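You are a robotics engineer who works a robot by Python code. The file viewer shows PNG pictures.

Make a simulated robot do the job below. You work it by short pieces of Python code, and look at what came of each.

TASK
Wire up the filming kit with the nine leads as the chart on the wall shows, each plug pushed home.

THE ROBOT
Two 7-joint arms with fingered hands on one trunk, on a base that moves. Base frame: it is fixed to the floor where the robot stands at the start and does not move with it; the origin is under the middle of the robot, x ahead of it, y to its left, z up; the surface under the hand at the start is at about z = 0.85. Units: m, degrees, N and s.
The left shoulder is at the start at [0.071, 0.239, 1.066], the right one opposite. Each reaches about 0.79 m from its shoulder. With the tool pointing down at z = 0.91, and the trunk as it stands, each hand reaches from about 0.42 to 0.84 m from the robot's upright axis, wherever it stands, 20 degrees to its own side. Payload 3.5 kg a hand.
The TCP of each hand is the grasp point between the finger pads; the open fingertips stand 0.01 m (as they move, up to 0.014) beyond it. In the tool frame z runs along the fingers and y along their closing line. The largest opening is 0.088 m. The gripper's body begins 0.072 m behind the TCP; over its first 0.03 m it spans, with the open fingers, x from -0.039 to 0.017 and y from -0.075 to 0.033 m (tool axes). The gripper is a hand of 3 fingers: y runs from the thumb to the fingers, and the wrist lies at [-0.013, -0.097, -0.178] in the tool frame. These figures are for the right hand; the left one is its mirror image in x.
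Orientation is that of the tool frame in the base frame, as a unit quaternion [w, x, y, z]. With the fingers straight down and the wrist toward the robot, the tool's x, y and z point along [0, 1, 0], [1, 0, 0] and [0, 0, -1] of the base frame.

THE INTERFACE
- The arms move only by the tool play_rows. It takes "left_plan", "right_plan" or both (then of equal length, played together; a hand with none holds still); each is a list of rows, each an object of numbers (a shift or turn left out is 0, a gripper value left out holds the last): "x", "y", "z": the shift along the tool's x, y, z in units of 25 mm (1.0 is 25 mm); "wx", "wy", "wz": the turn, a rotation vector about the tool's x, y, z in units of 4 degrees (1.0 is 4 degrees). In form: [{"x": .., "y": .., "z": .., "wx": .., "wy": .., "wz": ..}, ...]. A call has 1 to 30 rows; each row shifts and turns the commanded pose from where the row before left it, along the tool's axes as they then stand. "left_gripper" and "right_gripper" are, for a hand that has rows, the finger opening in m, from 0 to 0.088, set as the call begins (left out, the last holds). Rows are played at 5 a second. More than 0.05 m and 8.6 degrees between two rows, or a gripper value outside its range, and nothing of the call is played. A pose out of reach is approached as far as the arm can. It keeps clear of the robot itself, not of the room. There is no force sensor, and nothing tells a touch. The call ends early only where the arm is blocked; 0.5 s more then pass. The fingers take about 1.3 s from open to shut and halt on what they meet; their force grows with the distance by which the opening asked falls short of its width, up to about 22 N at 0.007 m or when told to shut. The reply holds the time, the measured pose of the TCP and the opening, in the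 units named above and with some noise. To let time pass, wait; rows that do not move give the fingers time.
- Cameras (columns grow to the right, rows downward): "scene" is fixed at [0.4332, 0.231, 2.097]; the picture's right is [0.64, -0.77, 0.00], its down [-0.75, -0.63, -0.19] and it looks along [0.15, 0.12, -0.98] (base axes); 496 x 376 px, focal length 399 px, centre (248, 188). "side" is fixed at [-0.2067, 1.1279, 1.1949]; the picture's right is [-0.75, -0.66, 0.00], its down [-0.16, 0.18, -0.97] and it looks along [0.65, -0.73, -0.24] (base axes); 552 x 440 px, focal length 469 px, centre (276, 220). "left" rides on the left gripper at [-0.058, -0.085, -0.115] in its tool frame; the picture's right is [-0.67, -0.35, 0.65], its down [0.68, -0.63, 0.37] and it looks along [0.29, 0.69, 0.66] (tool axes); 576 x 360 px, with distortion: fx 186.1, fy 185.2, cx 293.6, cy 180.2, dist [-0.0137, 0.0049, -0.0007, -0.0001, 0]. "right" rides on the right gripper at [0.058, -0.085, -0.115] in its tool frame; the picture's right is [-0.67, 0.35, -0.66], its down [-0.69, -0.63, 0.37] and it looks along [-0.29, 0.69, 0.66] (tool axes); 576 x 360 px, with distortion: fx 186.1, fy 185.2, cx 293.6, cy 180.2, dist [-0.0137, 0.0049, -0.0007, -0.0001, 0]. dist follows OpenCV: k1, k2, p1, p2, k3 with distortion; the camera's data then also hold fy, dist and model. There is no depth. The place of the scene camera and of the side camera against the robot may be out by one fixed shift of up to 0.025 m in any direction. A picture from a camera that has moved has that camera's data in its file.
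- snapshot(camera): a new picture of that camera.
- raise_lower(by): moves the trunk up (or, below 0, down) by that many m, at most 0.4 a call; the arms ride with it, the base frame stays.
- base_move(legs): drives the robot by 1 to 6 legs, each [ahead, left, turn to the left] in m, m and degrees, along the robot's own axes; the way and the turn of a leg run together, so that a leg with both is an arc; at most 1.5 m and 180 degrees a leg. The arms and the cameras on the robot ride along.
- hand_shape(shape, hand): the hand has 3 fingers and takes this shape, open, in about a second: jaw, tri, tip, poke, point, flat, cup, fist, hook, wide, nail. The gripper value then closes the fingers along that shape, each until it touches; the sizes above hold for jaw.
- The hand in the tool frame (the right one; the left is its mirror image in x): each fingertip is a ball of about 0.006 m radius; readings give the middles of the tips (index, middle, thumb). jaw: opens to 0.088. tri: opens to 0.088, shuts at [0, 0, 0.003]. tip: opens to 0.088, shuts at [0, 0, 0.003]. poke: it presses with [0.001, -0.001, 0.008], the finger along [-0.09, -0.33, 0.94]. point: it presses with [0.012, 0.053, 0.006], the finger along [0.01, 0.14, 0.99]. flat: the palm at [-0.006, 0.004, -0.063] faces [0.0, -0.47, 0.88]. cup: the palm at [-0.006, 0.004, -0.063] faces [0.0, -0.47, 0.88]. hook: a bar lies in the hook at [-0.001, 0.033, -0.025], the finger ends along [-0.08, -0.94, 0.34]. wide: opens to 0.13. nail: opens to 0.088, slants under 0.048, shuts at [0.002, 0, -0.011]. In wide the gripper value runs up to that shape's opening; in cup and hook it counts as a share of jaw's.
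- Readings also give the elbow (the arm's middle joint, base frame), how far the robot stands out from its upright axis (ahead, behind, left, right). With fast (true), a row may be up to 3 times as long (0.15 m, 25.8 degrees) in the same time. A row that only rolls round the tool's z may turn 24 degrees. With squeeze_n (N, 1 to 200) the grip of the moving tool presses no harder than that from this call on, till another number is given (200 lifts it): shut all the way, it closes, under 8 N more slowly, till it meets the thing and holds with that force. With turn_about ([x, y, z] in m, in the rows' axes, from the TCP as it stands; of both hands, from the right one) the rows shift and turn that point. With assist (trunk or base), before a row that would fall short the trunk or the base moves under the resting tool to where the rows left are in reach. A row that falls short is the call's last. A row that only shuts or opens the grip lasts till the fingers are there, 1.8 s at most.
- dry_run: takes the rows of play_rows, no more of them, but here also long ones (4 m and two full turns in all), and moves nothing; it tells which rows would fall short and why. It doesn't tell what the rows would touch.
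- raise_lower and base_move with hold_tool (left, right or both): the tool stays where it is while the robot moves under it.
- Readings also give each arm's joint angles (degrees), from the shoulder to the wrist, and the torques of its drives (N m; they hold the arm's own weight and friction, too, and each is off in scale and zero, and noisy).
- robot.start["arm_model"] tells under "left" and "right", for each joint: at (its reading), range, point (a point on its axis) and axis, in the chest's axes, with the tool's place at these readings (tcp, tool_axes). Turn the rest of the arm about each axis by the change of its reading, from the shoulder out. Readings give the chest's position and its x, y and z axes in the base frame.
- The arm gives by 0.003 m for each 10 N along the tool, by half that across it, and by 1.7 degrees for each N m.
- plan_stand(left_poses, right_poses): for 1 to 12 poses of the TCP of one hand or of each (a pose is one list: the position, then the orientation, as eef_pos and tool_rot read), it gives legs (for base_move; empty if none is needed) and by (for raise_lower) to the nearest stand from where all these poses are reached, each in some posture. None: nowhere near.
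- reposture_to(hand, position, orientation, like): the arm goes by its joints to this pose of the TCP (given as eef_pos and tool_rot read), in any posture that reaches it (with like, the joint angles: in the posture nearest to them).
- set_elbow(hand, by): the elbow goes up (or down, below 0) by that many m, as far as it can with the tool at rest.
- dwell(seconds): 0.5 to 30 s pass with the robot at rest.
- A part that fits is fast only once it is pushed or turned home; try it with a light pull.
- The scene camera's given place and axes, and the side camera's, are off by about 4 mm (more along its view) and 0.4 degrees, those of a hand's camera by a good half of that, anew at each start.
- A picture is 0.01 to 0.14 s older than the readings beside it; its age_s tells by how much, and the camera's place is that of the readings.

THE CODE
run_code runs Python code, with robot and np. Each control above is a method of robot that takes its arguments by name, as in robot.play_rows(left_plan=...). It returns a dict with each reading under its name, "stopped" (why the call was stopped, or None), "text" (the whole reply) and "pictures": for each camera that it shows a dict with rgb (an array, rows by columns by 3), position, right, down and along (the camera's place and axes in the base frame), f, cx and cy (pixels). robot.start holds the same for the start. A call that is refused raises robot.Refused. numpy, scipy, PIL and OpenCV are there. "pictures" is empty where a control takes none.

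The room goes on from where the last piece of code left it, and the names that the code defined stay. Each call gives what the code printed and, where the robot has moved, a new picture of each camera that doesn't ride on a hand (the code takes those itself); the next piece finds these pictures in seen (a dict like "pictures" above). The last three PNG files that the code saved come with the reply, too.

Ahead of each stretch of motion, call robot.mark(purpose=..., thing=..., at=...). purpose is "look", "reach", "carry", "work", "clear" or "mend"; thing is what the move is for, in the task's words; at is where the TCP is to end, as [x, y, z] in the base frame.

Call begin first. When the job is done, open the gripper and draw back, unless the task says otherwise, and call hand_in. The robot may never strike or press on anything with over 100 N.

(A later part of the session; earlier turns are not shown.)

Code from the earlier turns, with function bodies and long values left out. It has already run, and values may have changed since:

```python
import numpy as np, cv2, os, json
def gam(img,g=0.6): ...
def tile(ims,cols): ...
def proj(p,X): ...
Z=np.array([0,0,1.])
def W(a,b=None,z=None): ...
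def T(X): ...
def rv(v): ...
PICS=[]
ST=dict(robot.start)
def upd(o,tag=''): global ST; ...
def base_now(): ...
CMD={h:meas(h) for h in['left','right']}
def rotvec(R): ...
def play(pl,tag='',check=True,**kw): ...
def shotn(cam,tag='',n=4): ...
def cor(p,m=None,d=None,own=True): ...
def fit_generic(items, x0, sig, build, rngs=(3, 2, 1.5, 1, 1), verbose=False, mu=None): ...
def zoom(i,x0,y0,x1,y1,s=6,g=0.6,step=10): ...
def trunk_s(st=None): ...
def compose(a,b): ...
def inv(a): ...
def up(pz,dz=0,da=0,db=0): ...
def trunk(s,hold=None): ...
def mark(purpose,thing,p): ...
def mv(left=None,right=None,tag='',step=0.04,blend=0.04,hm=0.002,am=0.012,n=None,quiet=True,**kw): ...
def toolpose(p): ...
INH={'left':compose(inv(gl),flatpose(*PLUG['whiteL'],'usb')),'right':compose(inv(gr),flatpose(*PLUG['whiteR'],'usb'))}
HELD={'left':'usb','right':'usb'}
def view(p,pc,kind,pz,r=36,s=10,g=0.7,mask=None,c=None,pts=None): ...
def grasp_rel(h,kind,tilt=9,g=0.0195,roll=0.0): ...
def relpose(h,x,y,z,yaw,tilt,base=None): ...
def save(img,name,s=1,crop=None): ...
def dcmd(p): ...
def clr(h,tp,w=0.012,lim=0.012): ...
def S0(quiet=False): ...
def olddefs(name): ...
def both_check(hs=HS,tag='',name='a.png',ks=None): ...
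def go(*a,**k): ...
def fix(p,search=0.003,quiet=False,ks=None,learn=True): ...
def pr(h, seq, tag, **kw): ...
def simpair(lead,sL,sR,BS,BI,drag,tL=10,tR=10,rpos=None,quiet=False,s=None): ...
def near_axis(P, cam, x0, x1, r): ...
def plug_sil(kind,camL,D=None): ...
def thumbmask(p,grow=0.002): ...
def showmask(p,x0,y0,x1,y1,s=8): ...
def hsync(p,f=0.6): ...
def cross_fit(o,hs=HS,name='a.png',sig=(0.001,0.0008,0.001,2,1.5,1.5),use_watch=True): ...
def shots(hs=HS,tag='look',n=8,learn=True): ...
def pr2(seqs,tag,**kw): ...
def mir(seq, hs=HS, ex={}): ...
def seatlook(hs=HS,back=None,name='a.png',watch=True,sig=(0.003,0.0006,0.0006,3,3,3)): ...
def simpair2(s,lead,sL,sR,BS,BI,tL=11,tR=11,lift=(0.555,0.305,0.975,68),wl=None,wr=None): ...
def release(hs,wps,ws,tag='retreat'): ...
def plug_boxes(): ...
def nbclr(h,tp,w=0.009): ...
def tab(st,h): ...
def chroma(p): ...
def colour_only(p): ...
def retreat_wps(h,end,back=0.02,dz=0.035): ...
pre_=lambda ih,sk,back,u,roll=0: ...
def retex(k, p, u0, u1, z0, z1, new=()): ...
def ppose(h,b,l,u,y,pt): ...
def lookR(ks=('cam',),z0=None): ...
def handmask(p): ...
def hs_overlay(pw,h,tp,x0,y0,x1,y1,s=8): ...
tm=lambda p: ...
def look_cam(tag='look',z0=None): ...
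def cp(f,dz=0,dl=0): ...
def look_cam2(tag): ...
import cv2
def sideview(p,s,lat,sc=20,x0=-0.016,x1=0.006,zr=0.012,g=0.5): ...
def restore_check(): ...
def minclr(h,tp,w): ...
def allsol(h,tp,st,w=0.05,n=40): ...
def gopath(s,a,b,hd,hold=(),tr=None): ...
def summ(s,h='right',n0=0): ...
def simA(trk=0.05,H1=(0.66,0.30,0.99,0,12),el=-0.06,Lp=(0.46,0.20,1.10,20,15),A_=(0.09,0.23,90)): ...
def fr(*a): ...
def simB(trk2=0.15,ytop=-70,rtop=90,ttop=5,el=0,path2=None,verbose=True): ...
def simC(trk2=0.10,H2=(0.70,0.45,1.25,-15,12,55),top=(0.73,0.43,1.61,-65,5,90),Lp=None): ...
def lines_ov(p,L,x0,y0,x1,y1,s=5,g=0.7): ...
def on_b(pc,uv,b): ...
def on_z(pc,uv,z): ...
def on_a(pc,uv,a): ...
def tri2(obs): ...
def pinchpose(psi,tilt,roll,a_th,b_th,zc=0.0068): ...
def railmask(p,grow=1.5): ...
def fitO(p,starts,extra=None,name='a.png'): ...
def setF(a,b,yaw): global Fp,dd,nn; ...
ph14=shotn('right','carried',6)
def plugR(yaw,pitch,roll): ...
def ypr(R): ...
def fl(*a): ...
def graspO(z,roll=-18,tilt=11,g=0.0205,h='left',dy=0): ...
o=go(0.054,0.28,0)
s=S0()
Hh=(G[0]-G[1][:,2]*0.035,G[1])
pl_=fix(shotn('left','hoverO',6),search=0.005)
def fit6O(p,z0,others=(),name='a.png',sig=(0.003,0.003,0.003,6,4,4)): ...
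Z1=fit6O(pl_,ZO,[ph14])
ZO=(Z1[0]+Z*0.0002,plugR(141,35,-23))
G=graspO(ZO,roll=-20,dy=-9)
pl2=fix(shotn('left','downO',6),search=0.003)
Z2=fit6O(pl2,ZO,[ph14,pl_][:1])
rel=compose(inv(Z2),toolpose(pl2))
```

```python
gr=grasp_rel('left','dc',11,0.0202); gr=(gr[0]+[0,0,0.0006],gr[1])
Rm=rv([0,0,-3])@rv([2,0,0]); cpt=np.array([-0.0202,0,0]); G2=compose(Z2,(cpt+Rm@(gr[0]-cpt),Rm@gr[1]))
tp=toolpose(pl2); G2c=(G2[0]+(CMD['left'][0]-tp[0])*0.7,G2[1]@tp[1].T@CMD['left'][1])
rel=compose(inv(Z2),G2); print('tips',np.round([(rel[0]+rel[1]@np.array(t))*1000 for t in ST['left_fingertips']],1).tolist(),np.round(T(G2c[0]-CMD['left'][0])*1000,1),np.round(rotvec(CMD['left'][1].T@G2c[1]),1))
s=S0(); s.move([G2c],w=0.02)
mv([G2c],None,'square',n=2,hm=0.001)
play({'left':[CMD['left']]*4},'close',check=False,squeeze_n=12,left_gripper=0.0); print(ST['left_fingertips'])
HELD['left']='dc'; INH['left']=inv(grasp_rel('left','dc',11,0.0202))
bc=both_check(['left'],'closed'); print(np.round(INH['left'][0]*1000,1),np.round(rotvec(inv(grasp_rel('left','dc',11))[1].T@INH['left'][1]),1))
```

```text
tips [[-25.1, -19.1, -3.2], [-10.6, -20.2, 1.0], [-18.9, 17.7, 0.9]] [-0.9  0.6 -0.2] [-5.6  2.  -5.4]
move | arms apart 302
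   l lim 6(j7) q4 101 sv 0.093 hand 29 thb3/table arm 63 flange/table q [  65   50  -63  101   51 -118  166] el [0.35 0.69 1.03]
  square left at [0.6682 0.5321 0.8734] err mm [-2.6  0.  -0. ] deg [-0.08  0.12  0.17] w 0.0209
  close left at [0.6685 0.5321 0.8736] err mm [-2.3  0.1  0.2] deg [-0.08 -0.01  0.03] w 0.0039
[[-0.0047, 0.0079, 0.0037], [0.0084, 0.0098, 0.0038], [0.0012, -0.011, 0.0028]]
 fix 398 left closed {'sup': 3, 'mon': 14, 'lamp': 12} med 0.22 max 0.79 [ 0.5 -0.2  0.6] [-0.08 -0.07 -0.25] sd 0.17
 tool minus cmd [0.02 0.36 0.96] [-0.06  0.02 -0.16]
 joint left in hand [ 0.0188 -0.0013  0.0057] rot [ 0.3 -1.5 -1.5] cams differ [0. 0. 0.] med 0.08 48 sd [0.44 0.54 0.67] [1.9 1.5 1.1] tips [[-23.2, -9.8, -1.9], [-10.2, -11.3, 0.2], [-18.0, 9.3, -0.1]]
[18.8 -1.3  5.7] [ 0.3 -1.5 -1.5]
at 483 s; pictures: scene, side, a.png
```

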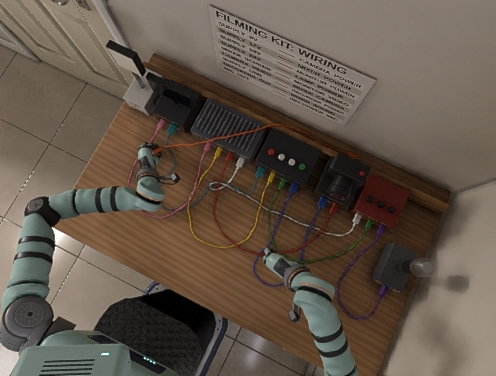

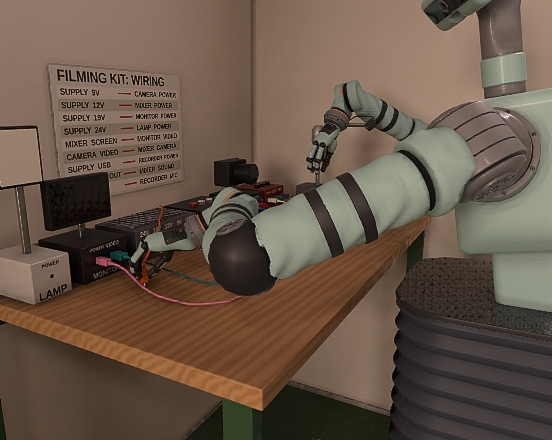

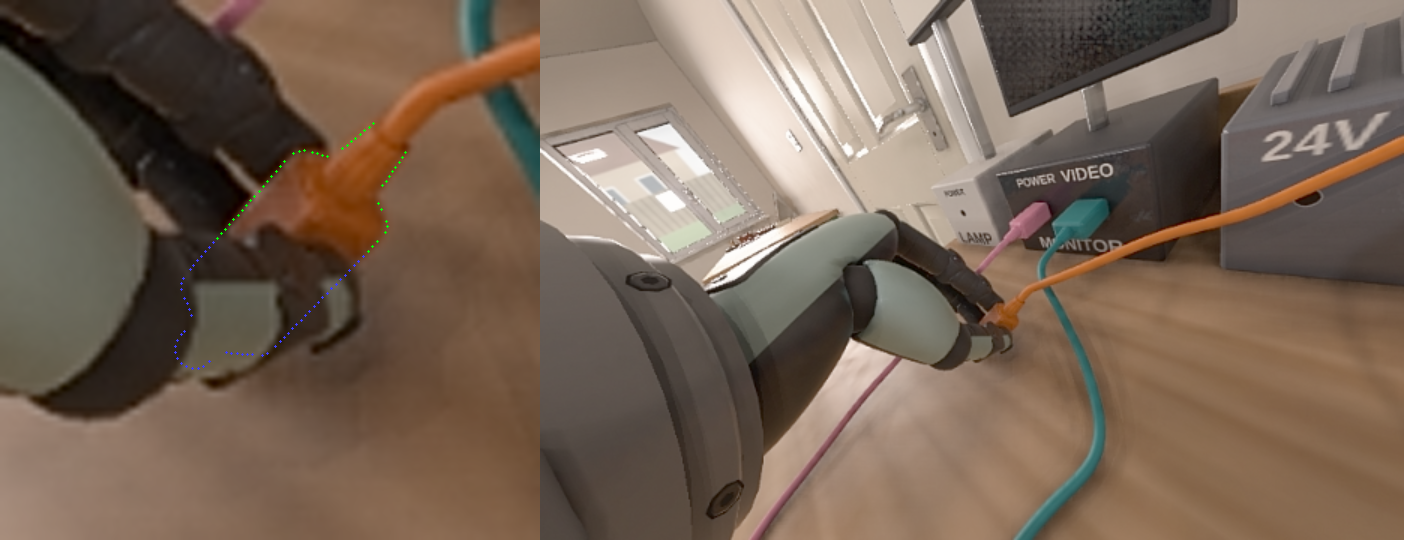

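```python
C=CMD['left']
wps=[up(C,0.04),fl(0.69,0.46,1.02,115,5,-35),fl(0.72,0.39,1.22,100,11,-60),fl(0.735,0.33,1.42,90,11,-85)]
s=S0(True); s.move(wps); print(summ(s,'left'),s.aa); n0=len(s.log); s.go(tr=0.15); s.move([fl(0.70,0.35,1.65,90,11,-95)]); print(summ(s,'left',n0),s.aa)
mark('carry','orange lead',W(0.70,0.35,1.65))
mv(wps,None,'lift',step=0.035,hm=0.004)
print(ST['left_fingertips'],ST['left_joint angles'])
pw=shotn('right','watch',4); pl3=shotn('left','up',4); save(tile([gam(pw['rgb']),gam(pl3['rgb'])],2),'a.png')
sc=shotn('scene','o',6); save(zoom(sc,180,70,380,220,s=6),'b.png')
```

```text
e0 lim12(j7) q4 72 sv 0.086 hand 50 thb3/table arm 81 elbow/table q [121  37 -73  72  16 -82 109] el [0.39 0.55 1.27] 0.20754906174754814
e0 lim42(j4) q4 44 sv 0.063 hand 225 idx/bwall arm 287 shoulder/table q [123  29 -80  44   7 -59 111] el [0.32 0.5  1.43] 0.27957879095945803
  lift left at [0.7312 0.3304 1.4199] err mm [-3.8  0.4 -0.1] deg [-0.11 -0.18  0.04] w 0.0024
[[-0.0047, 0.0079, 0.0037], [0.0096, 0.0104, 0.0039], [0.0012, -0.011, 0.0028]] [117.2, 37.7, -67.6, 75.9, 13.5, -84.8, 106.7]
at 489 s; pictures: scene, side, a.png, b.png
```

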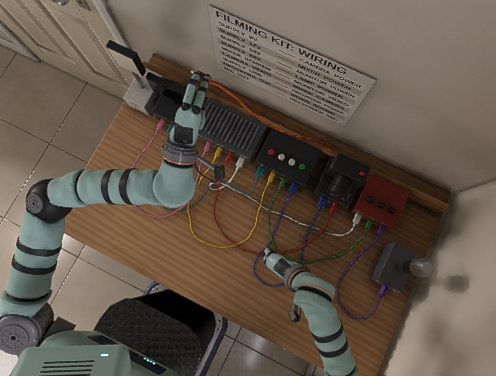

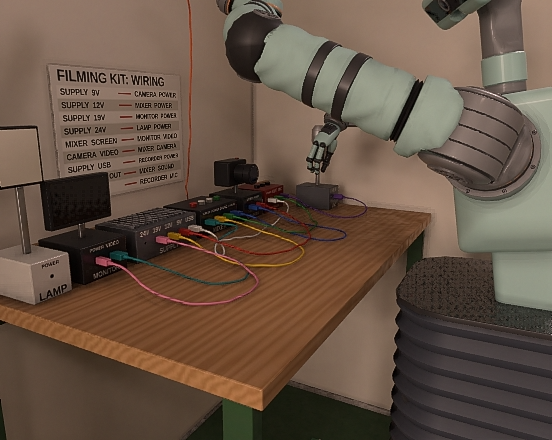

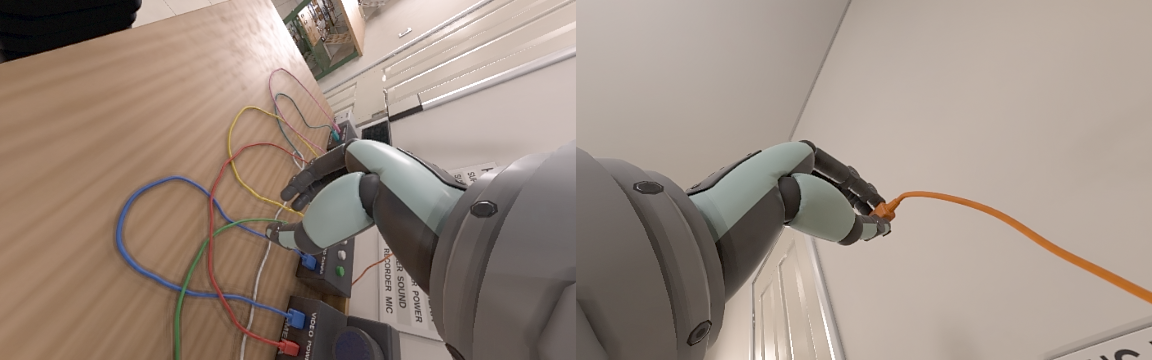

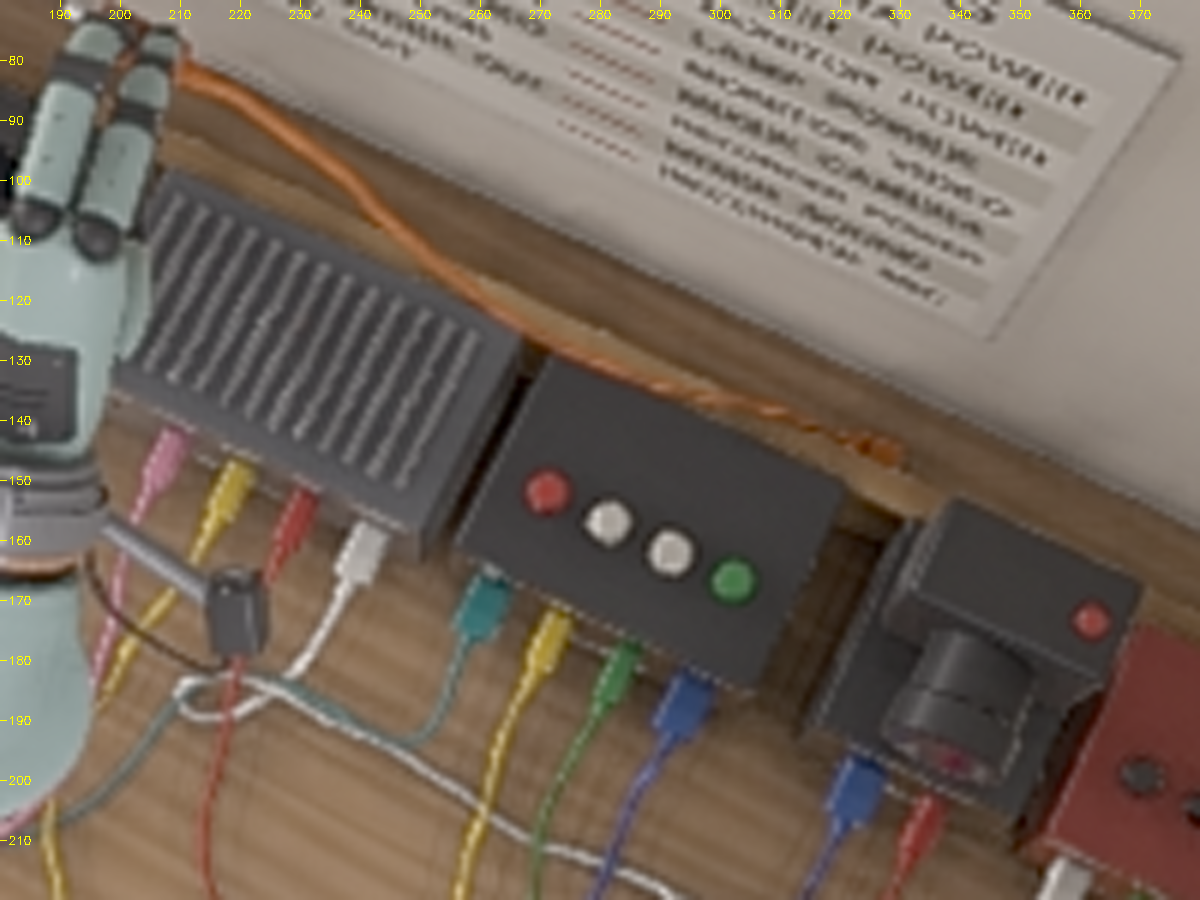

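```python
wps=[fl(0.80,0.50,1.42,88,11,-88)]
s=S0(True); s.move(wps); print(summ(s,'left'),s.aa); n0=len(s.log); s.go(tr=0.15); print(summ(s,'left',n0)); n0=len(s.log); s.move([fl(0.715,0.47,1.65,90,11,-97)]); print(summ(s,'left',n0),s.aa)
mv(wps,None,'draw',step=0.03,hm=0.004)
o=trunk(0.15); print(o['stopped'],trunk_s(),T(ST['left_eef_pos']),ST['left_joint angles'],T(ST['right_eef_pos']))
sc=shotn('scene','o',6); save(zoom(sc,150,50,350,200,s=6),'b.png'); sd_=shotn('side','o',6); save(zoom(sd_,80,130,260,270,s=6),'a.png')
```

```text
e0 lim53(j1) q4 68 sv 0.090 hand 161 idx/bwall arm 242 wrist/lampp q [112  55 -73  68  -3 -54 114] el [0.38 0.64 1.25] 0.29030770051756105
e0 lim46(j4) q4 48 sv 0.064 hand 161 idx/bwall arm 253 wrist/lampp q [105  43 -77  48 -12 -45 122] el [0.35 0.59 1.36]
e0 lim48(j4) q4 50 sv 0.068 hand 172 idx/bwall arm 264 flange/bwall q [115  46 -74  56  -3 -53 112] el [0.32 0.59 1.41] 0.3383270621999279
  draw left at [0.7997 0.5014 1.4205] err mm [-0.3  1.4  0.5] deg [-0.03  0.35 -0.03] w 0.0024
None 0.15 [0.8009 0.5009 1.5193] [88.8, 28.6, -16.0, 54.0, -32.9, -31.1, 75.0] [0.5259 0.0548 1.1194]
at 495 s; pictures: scene, side, b.png, a.png
```

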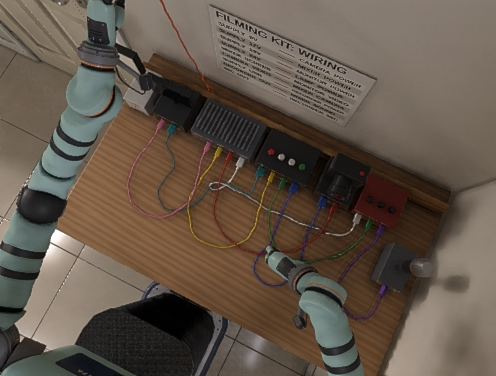

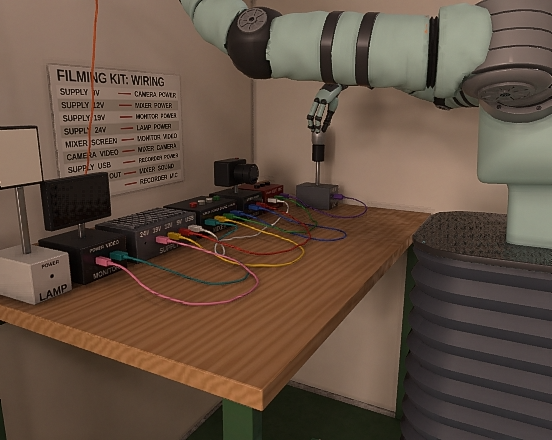

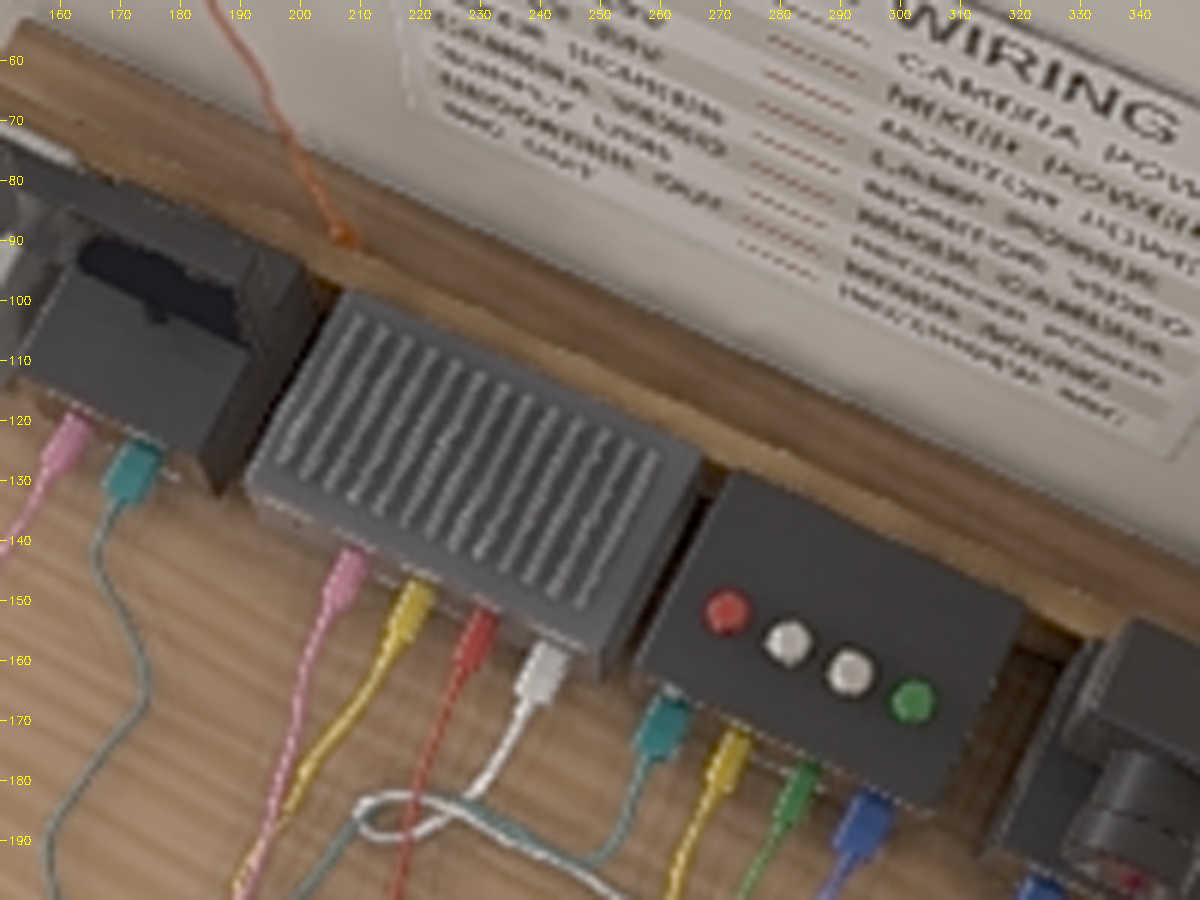

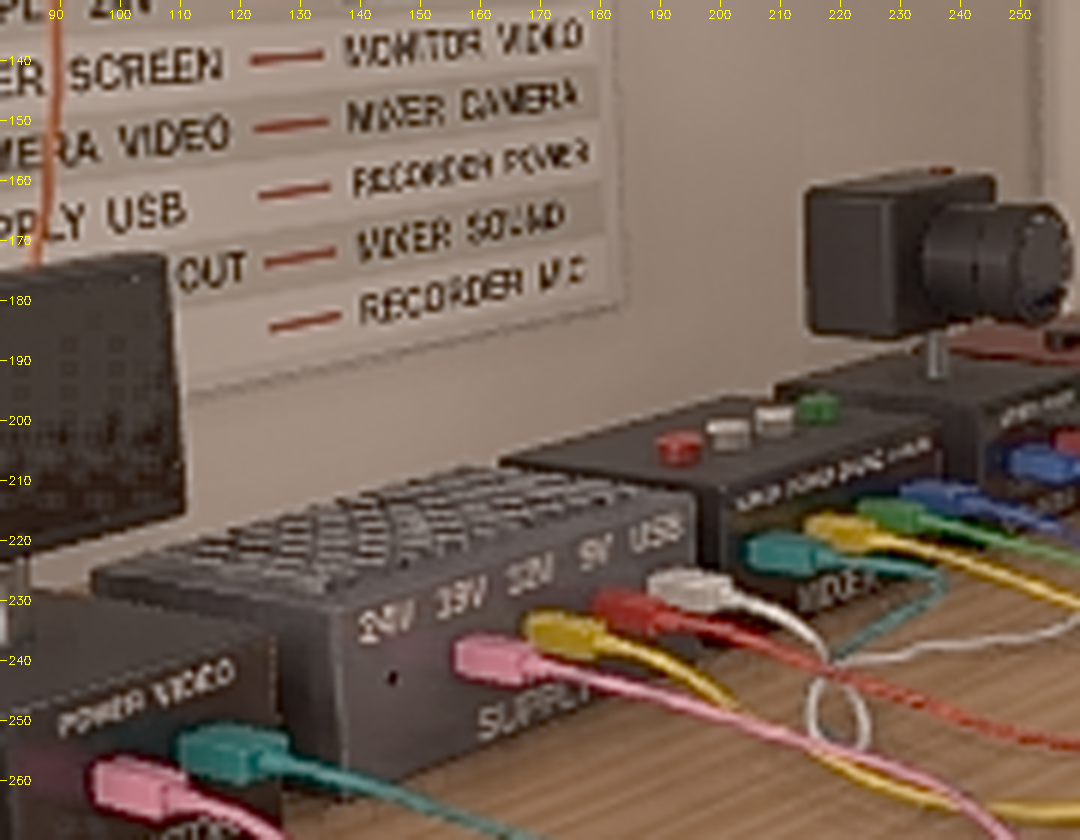

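```python
wps=[fl(0.795,0.395,1.522,88,11,-90),fl(0.785,0.385,1.574,88,11,-92)]
s=S0(True); s.move(wps); print(summ(s,'left'),s.aa)
mv(wps,None,'over rail',step=0.016,blend=0.02,hm=0.004)
def orange_pts(p,box):
    x0,y0,x1,y1=box; r=p['rgb'][y0:y1,x0:x1].astype(float); m=(r[...,0]>1.75*r[...,1])&(r[...,1]>1.35*r[...,2])&(r[...,0]>70); return m
sc=shotn('scene','o',3); save(zoom(sc,150,50,350,200,s=6),'b.png'); sd_=shotn('side','o',3); save(zoom(sd_,80,130,260,270,s=6),'a.png')
```

```text
e0 lim35(j4) q4 37 sv 0.040 hand 161 idx/bwall arm 255 flange/bwall q [105  17 -19  37 -39 -37  81] el [0.36 0.48 1.35] 0.3333388905734891
  over rail left at [0.783  0.3853 1.5738] err mm [-2.   0.3 -0.2] deg [-0.06  0.34  0.08] w 0.0024
at 502 s; pictures: scene, side, b.png, a.png
```

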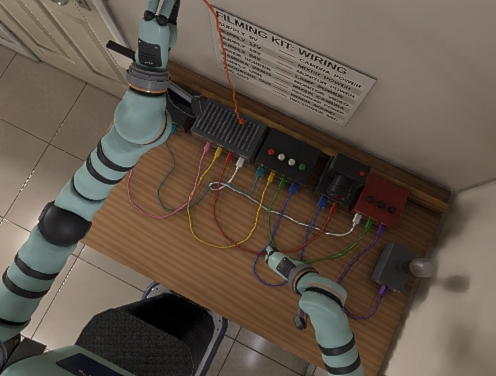

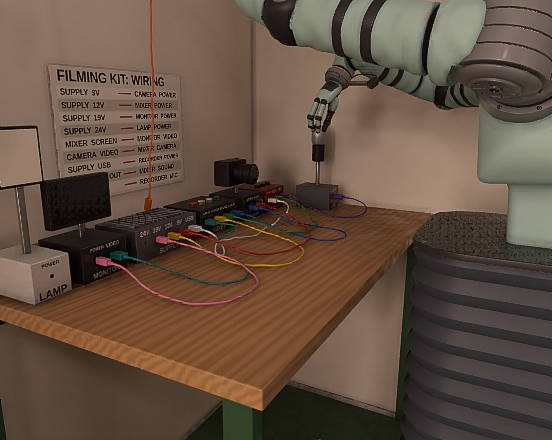

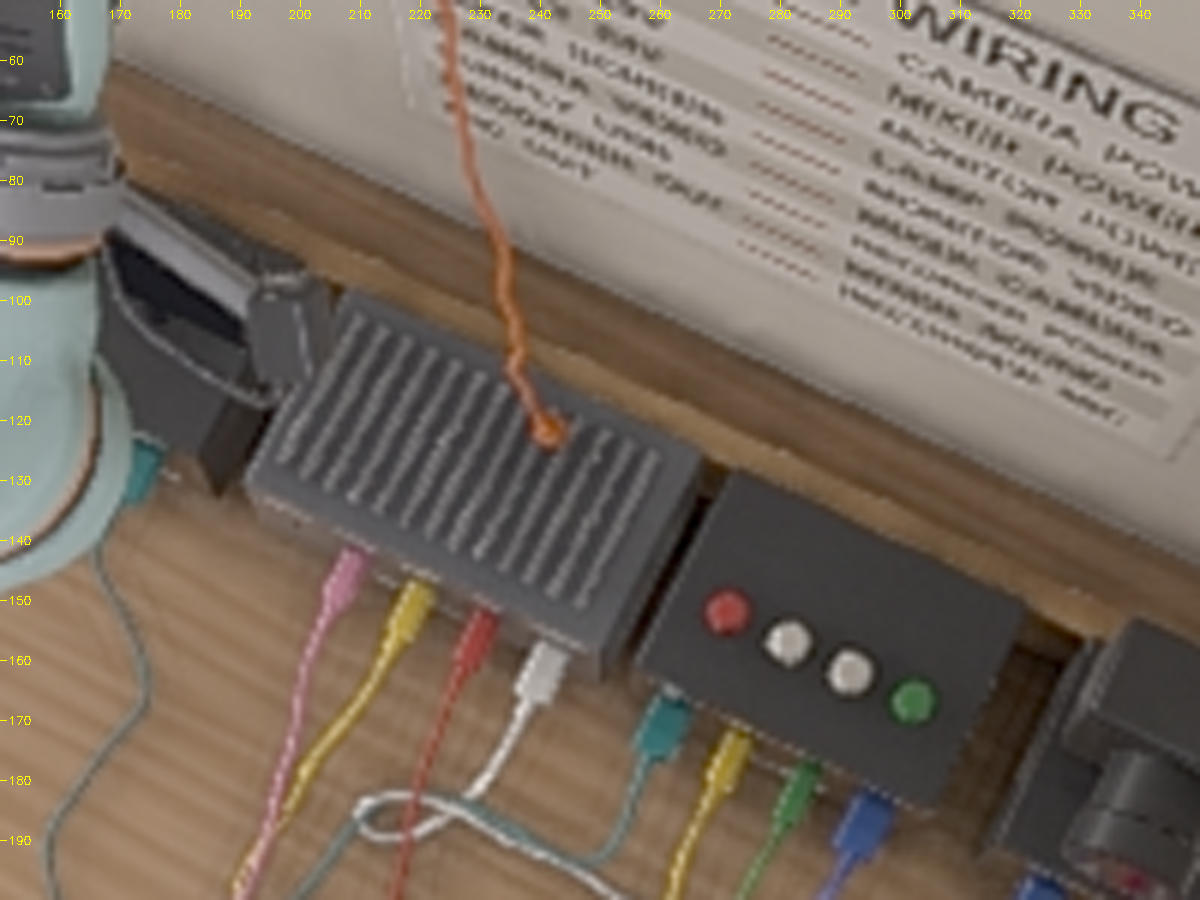

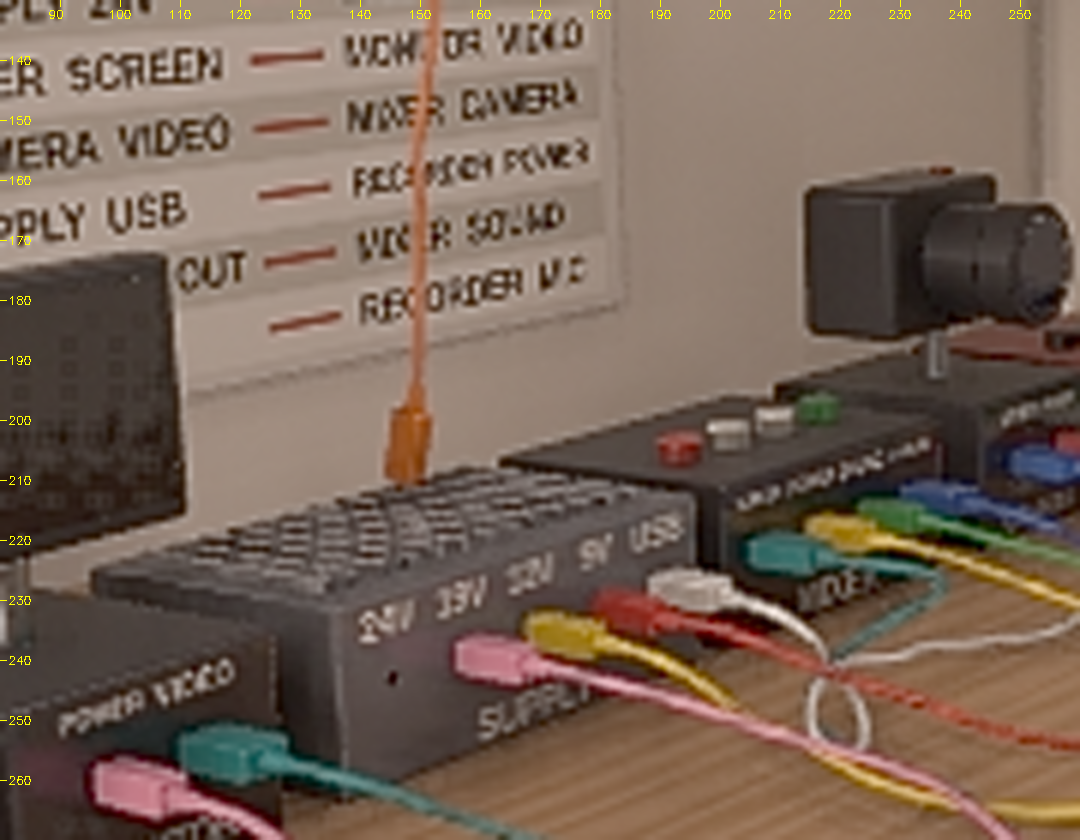

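```python
from scipy import ndimage
def blob(p,c,r=25,rad=1.6):
    x0,y0=int(c[0]-r),int(c[1]-r); im=p['rgb'][max(y0,0):y0+2*r,max(x0,0):x0+2*r].astype(float)+3; x0,y0=max(x0,0),max(y0,0)
    sc_=np.clip(np.minimum(im[...,0]/im[...,1]-1.55,im[...,1]/im[...,2]-1.5),0,0.3)*(im[...,0]>55); g=ndimage.gaussian_filter(sc_,rad); i=np.unravel_index(g.argmax(),g.shape)
    yy,xx=np.mgrid[:g.shape[0],:g.shape[1]]; w=np.maximum(g-0.7*g.max(),0)*(np.hypot(yy-i[0],xx-i[1])<8)
    return np.array([x0+(w*xx).sum()/w.sum()+0.5,y0+(w*yy).sum()/w.sum()+0.5])
def far_plug(X):
    a_=shotn('scene','t',1); b_=shotn('side','t',1); ca,cb=cor(a_),cor(b_); ua=blob(a_,proj(ca,X)[0],22,1.8); ub=blob(b_,proj(cb,X)[0],45,2.2); r=tri2([(ca,ua),(cb,ub)]); del PICS[-2:]; return r[0],r[1],ua,ub
X=W(0.84,0.33,0.95)
for k in range(5):
    print(ST['clock'],far_plug(X)); 
    if k<4: upd(robot.dwell(seconds=0.5),'wait')
```

```text
500.9 (array([0.8658, 0.3433, 0.9608]), [array([1.8, 9. ]), array([-11.2,  -4. ])], array([236.329 , 104.7272]), array([148.2258, 203.6181]))
504.8 (array([0.8658, 0.3433, 0.9609]), [array([1.8, 9.1]), array([-11.3,  -4. ])], array([236.3054, 104.6393]), array([148.2422, 203.6221]))
505.4 (array([0.8657, 0.3432, 0.9607]), [array([1.8, 9. ]), array([-11.2,  -4. ])], array([236.3359, 104.7944]), array([148.192 , 203.6422]))
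505.9 (array([0.8654, 0.3431, 0.9604]), [array([1.8, 8.9]), array([-11. ,  -3.9])], array([236.3528, 105.0559]), array([148.2226, 203.7145]))
506.5 (array([0.8659, 0.3431, 0.9609]), [array([1.8, 9. ]), array([-11.2,  -4. ])], array([236.3886, 104.7029]), array([148.2317, 203.57  ]))
at 507 s; pictures: scene, side
```

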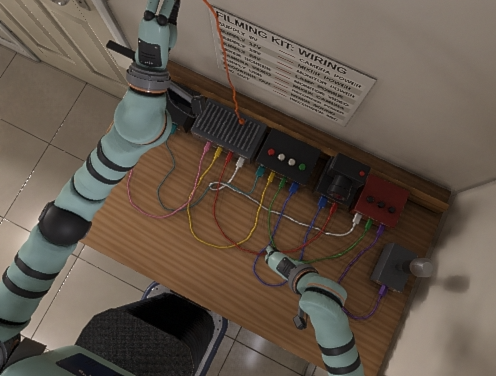

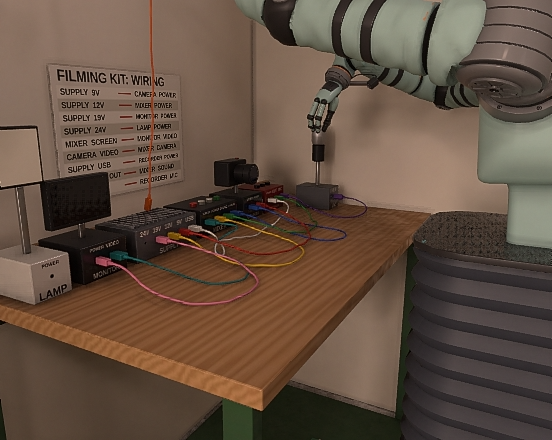

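```python
sc=shotn('scene','o',3); sd_=shotn('side','o',3)
Xp,e_=tri2([(cor(sc),(241.5,122)),(cor(sd_),(148.2,204))]); print(Xp,e_,T(CMD['left'][0]))
C=CMD['left']; c0=T(C[0]); hang=np.array([c0[0]-0.003,c0[1]-0.045])   # where the plug would hang free
th0=Xp[:2]-hang; D=np.array([0.69,0.432])-hang; om=2*np.pi/1.52; n=10; t=0.2*(np.arange(n)+0.5)-0.25
rows_=[]
for k in range(2):
    M=np.array([np.ones(n),np.cos(om*t),np.sin(om*t)]); wgt=np.sin(np.pi*(np.arange(n)+0.7)/(n+0.4))
    rows_.append(wgt*(M.T@np.linalg.solve((M*wgt)@M.T,[D[k],th0[k],0])))
print(np.round(th0,3),np.round(D,3),np.round(np.array(rows_)*1000,1))
dz=np.r_[0.008,0.018,np.full(n-2,0.02)]
pl=[(C[0]+W(rows_[0][:i+1].sum(),rows_[1][:i+1].sum(),dz[i]),C[1]) for i in range(n)]
s=S0(True); s.move(pl,blend=0.001); print(summ(s,'left'))
```

```text
[0.8504 0.3243 0.9486] [array([0. , 0.2]), array([-0.2, -0.1])] [0.785 0.385 1.574]
[ 0.068 -0.016] [-0.092  0.092] [[  0.5   2.7  -2.3 -16.2 -29.1 -29.8 -17.6  -3.4   2.5   0.7]
 [  2.4   5.3   8.8  13.   16.2  16.3  13.4   9.    5.3   2.3]]
e0 lim29(j4) q4 31 sv 0.029 hand 173 thb/bwall arm 263 flange/bwall q [ 90  26  -5  78  -4 -53  46] el [0.37 0.55 1.29]
at 507 s; pictures: none, as the robot has not moved
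```

```python
t=0.2*(np.arange(n)+0.5)-0.17; th0[1]=-0.008; D[1]=0.10; rows_=[]
for k in range(2):
    M=np.array([np.ones(n),np.cos(om*t),np.sin(om*t)]); rows_.append(wgt*(M.T@np.linalg.solve((M*wgt)@M.T,[D[k],th0[k],0])))
pl=[(C[0]+W(rows_[0][:i+1].sum(),rows_[1][:i+1].sum(),dz[i]),C[1]) for i in range(n)]
mark('carry','orange lead, far plug',pl[-1][0])
play({'left':pl},'swing-free')
def far_plug(X,r=14):
    b_=shotn('side','t',1); a_=shotn('scene','t',1); ca,cb=cor(a_),cor(b_); ub=blob(b_,proj(cb,X)[0],40,2.4); del PICS[-2:]; return np.round(ub,1),on_a(cb,ub,T(X)[0]),a_,b_
import time
X=W(0.69,0.432,0.965); tr_=[]
for k in range(8):
    ub,P_,a_,b_=far_plug(X); tr_.append((a_,b_)); print(ub,P_); time.sleep(0.12)
save(tile([zoom(q[0],150,110,240,190,s=4) for q in tr_],4),'a.png'); save(tile([zoom(q[1],130,170,220,270,s=4) for q in tr_],4),'b.png')
```

```text
swing-free left at [0.6904 0.4838 1.595 ] err mm [-2.6 -1.2  1. ] deg [-0.    0.4   0.37] w 0.0024
[154.1 210.7] [0.69   0.478  0.9796]
[163.5 210.2] [0.69   0.4517 0.9754]
[174.4 211. ] [0.69   0.4196 0.9675]
[180.4 212. ] [0.69   0.401  0.9618]
[179.6 214.6] [0.69   0.4039 0.957 ]
[171.4 216.7] [0.69   0.4296 0.9577]
[159.9 216.8] [0.69   0.4631 0.9646]
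[149.9 216. ] [0.69   0.4902 0.9716]
at 511 s; pictures: scene, side, a.png, b.png
```

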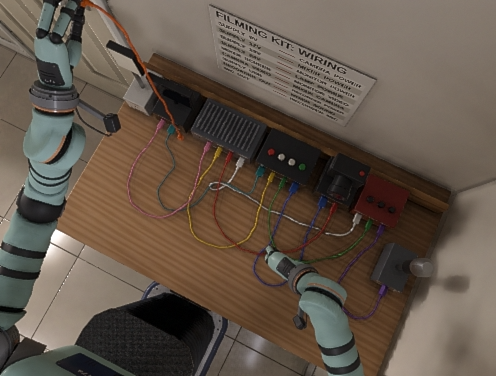

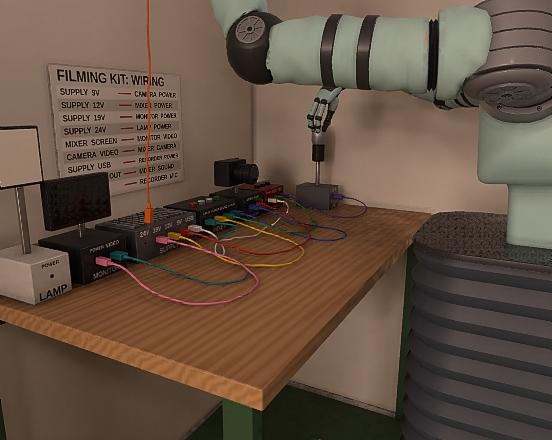

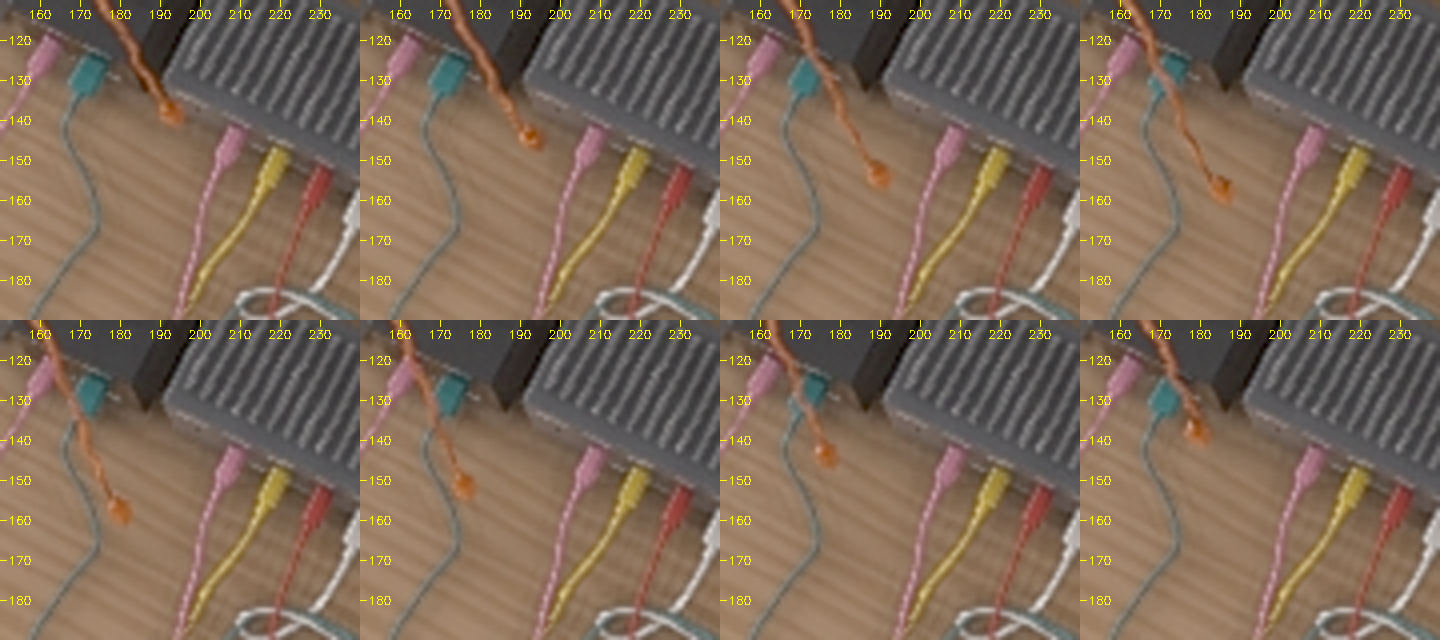

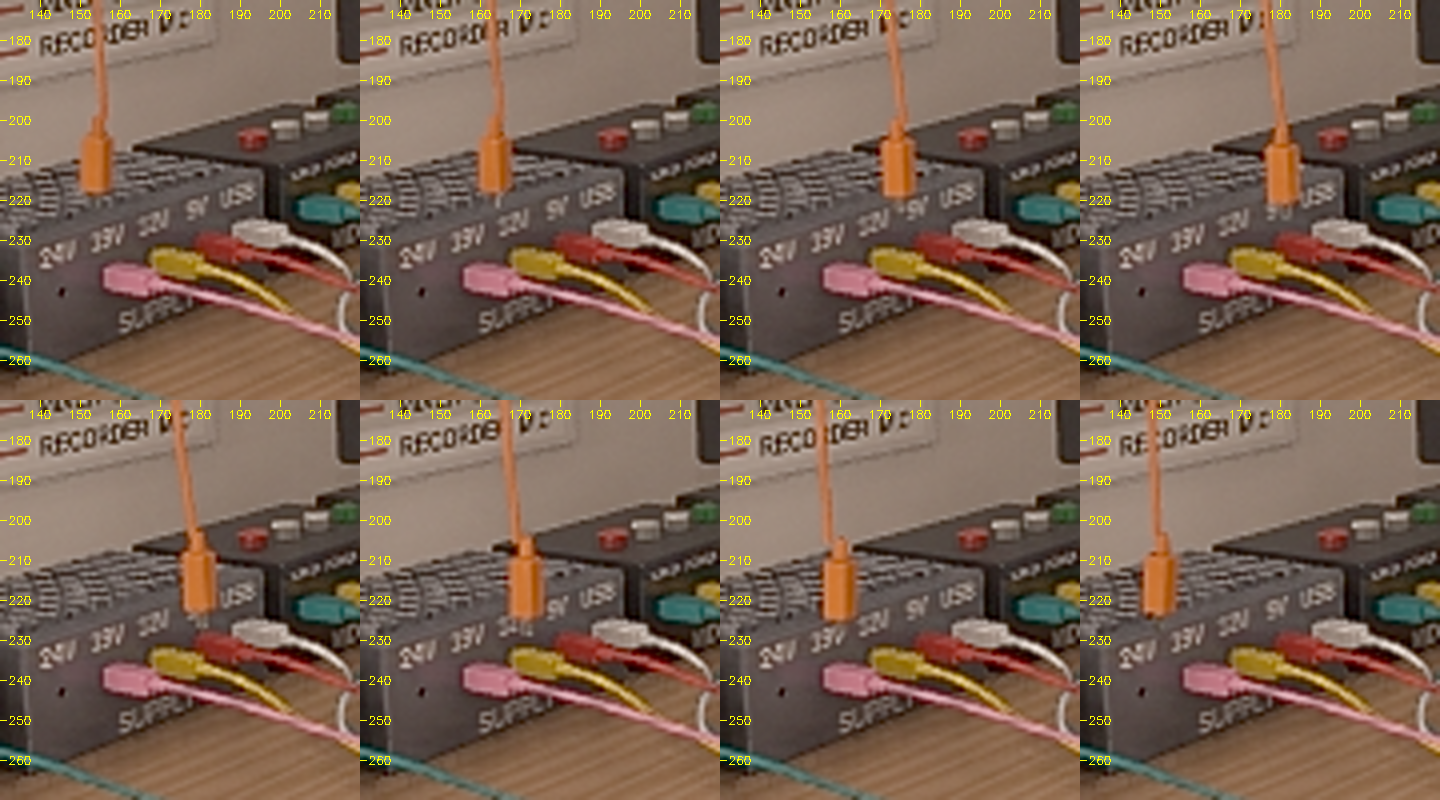

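```python
def swing(n=9,dt=0.1):
    P=[]
    for k in range(n):
        b_=shotn('side','t',1); a_=shotn('scene','t',1); ca,cb=cor(a_),cor(b_); del PICS[-2:]
        ub=blob(b_,proj(cb,X)[0],32,2.4)
        im=a_['rgb'].astype(float)+3; c=proj(ca,X)[0].astype(int); sub=im[c[1]-18:c[1]+22,c[0]-18:c[0]+18]
        m=np.clip(np.minimum(sub[...,0]/sub[...,1]-1.55,sub[...,1]/sub[...,2]-1.6),0,0.3)*(sub[...,0]>90); g=ndimage.gaussian_filter(m,1.6); yy,xx=np.nonzero(g>0.6*g.max()); k_=np.argsort(yy+0.5*xx)[-12:]
        ua=np.array([c[0]-18+xx[k_].mean()+0.5,c[1]-18+yy[k_].mean()+0.5]); r=tri2([(ca,ua),(cb,ub)]); P.append(np.r_[r[0],np.abs(r[1]).max()]); time.sleep(dt)
    P=np.array(P); print(np.round(P,3)); return P
upd(robot.dwell(seconds=6),'wait'); P=swing()
```

```text
code427:8: RuntimeWarning: Mean of empty slice.
  ua=np.array([c[0]-18+xx[k_].mean()+0.5,c[1]-18+yy[k_].mean()+0.5]); r=tri2([(ca,ua),(cb,ub)]); P.append(np.r_[r[0],np.abs(r[1]).max()]); time.sleep(dt)
numpy/_core/_methods.py:144: RuntimeWarning: invalid value encountered in scalar divide
  ret = ret.dtype.type(ret / rcount)
[[0.68  0.444 0.978 0.9  ]
 [0.684 0.484 0.976 1.5  ]
 [  nan   nan   nan   nan]
 [0.705 0.494 0.966 1.2  ]
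 [0.715 0.464 0.966 0.2  ]
 [0.724 0.418 0.962 2.   ]
 [0.718 0.39  0.97  0.3  ]
 [0.716 0.386 0.978 5.9  ]
 [0.702 0.381 0.973 1.6  ]]
at 521 s; pictures: scene, side
```

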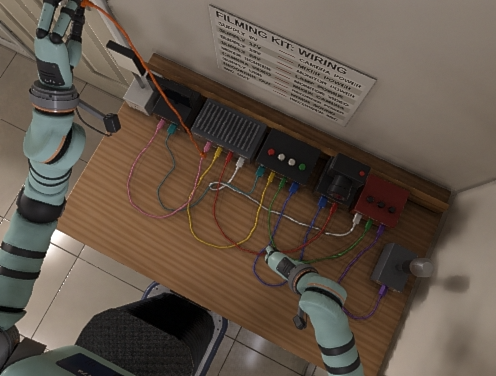

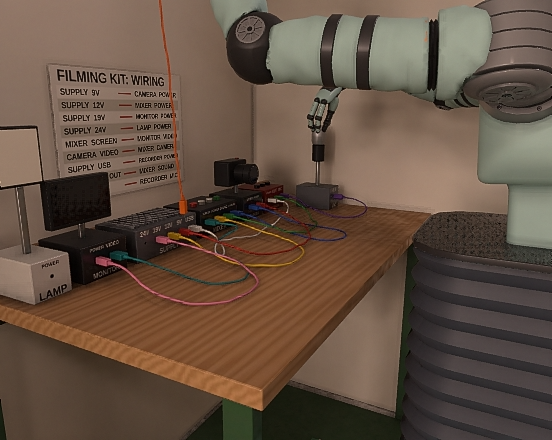

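```python
C=CMD['left']; zs_=np.r_[np.cumsum([6,10,12,12,10,8,6,4,3,3,3,3,2,2,2,2,1.5,1.5,1,1])]/1000; print(zs_[-1])
u_=np.clip(np.arange(1,len(zs_)+1)/7.6,0,1)
pl=[(C[0]+W(-0.018*u,-0.008*u,-z),C[1]) for u,z in zip(u_,zs_)]
mark('carry','orange lead, far plug',pl[-1][0])
play({'left':pl},'lower')
X=W(0.68,0.432,0.88); P=swing(4,0.15)
sc=shotn('scene','o',2); sd_=shotn('side','o',2); save(np.hstack([zoom(sc,150,120,230,200,s=9),zoom(sd_,130,210,210,290,s=9)]),'a.png')
```

```text
0.093
  lower left at [0.673  0.4757 1.5036] err mm [-2.  -1.3  2.6] deg [-0.11  0.4   0.03] w 0.0037
[[0.686 0.433 0.877 0.3  ]
 [0.686 0.428 0.875 0.3  ]
 [0.687 0.428 0.876 0.6  ]
 [0.685 0.429 0.876 0.7  ]]
at 526 s; pictures: scene, side, a.png
```

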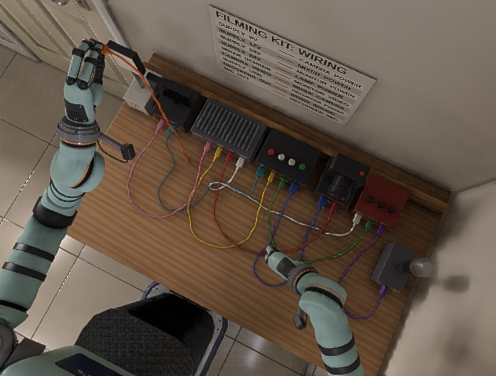

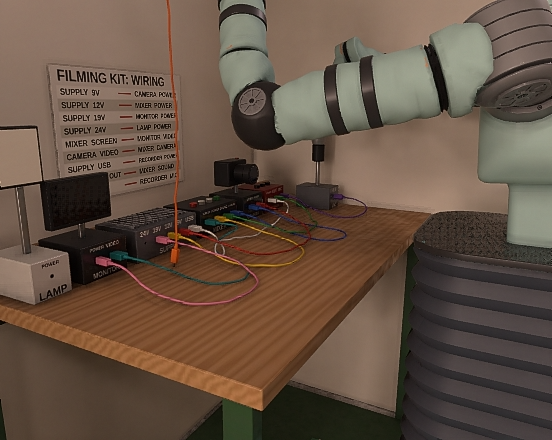

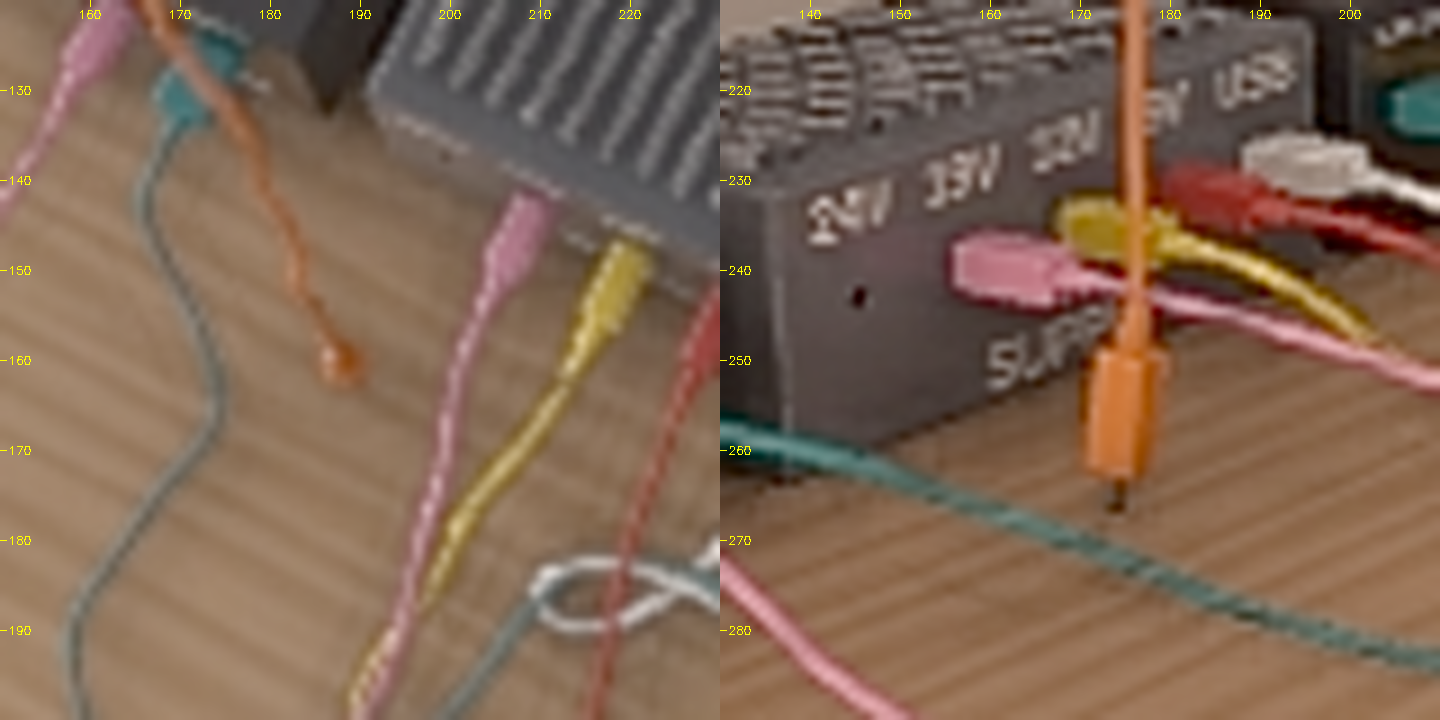

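```python
def hp(a,b,z,yaw,roll): return fl(a+0.045*np.cos(np.radians(yaw)),b+0.045*np.sin(np.radians(yaw)),z,yaw,11,roll)
wps=[hp(0.60,0.430,1.492,76,-88),hp(0.555,0.430,1.46,62,-80),hp(0.525,0.431,1.41,48,-68),hp(0.50,0.438,1.33,34,-52),hp(0.485,0.47,1.25,22,-36)]
s=S0(True); s.move(wps); print(summ(s,'left'),s.aa); n0=len(s.log)
s.go(tr=-0.075,hold=('right',)); print(summ(s,'left',n0),'\n',summ(s,'right',n0),s.aa,T(s.t['left'][0])); n0=len(s.log)
gopath(s,0.056,0.54,0); print(summ(s,'left',n0),T(s.t['left'][0]),T(s.t['right'][0]))
mv(wps,None,'lay',step=0.022,blend=0.02,hm=0.004)
print(ST['left_joint angles'],ST['left_fingertips'])
sc=shotn('scene','o',4); sd_=shotn('side','o',4); save(np.hstack([zoom(sc,120,120,230,230,s=7),zoom(sd_,130,210,240,320,s=7)]),'a.png')
```

```text
e0 lim23(j4) q4 102 sv 0.088 hand 303 thb/bwall arm 194 elbow/table q [ 44  57   5 112 125 -83   5] el [0.24 0.75 1.15] 0.34429124049965876
e0 lim21(j4) q4 113 sv 0.100 hand 172 thb3/table arm -24 ua1/table q [ 57  75  23 123 135 -81  18] el [0.32 0.79 0.94] 
 e55 lim5(j5) q4 93 sv 0.077 hand 250 mid/lens arm 93 elbow/rwall q [ 112   88  -32   93  159 -112   11] el [ 0.35 -0.2   1.08] 0.31958993280420284 [0.5267 0.4869 1.025 ]
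e0 lim21(j4) q4 123 sv 0.100 hand 172 thb3/table arm -18 ua1/table q [ 57  75  23 123 135 -81  18] el [0.33 1.05 0.94] [0.5381 0.741  1.025 ] [0.5298 0.309  1.1194]
  lay left at [0.5245 0.4853 1.2518] err mm [-2.3 -1.6  1.8] deg [0.07 0.07 0.18] w 0.0035
[43.4, 65.5, -3.0, 111.5, 124.4, -67.3, -6.4] [[-0.0051, 0.0085, 0.0042], [0.0093, 0.0108, 0.0045], [0.0003, -0.0093, 0.0025]]
at 532 s; pictures: scene, side, a.png
```

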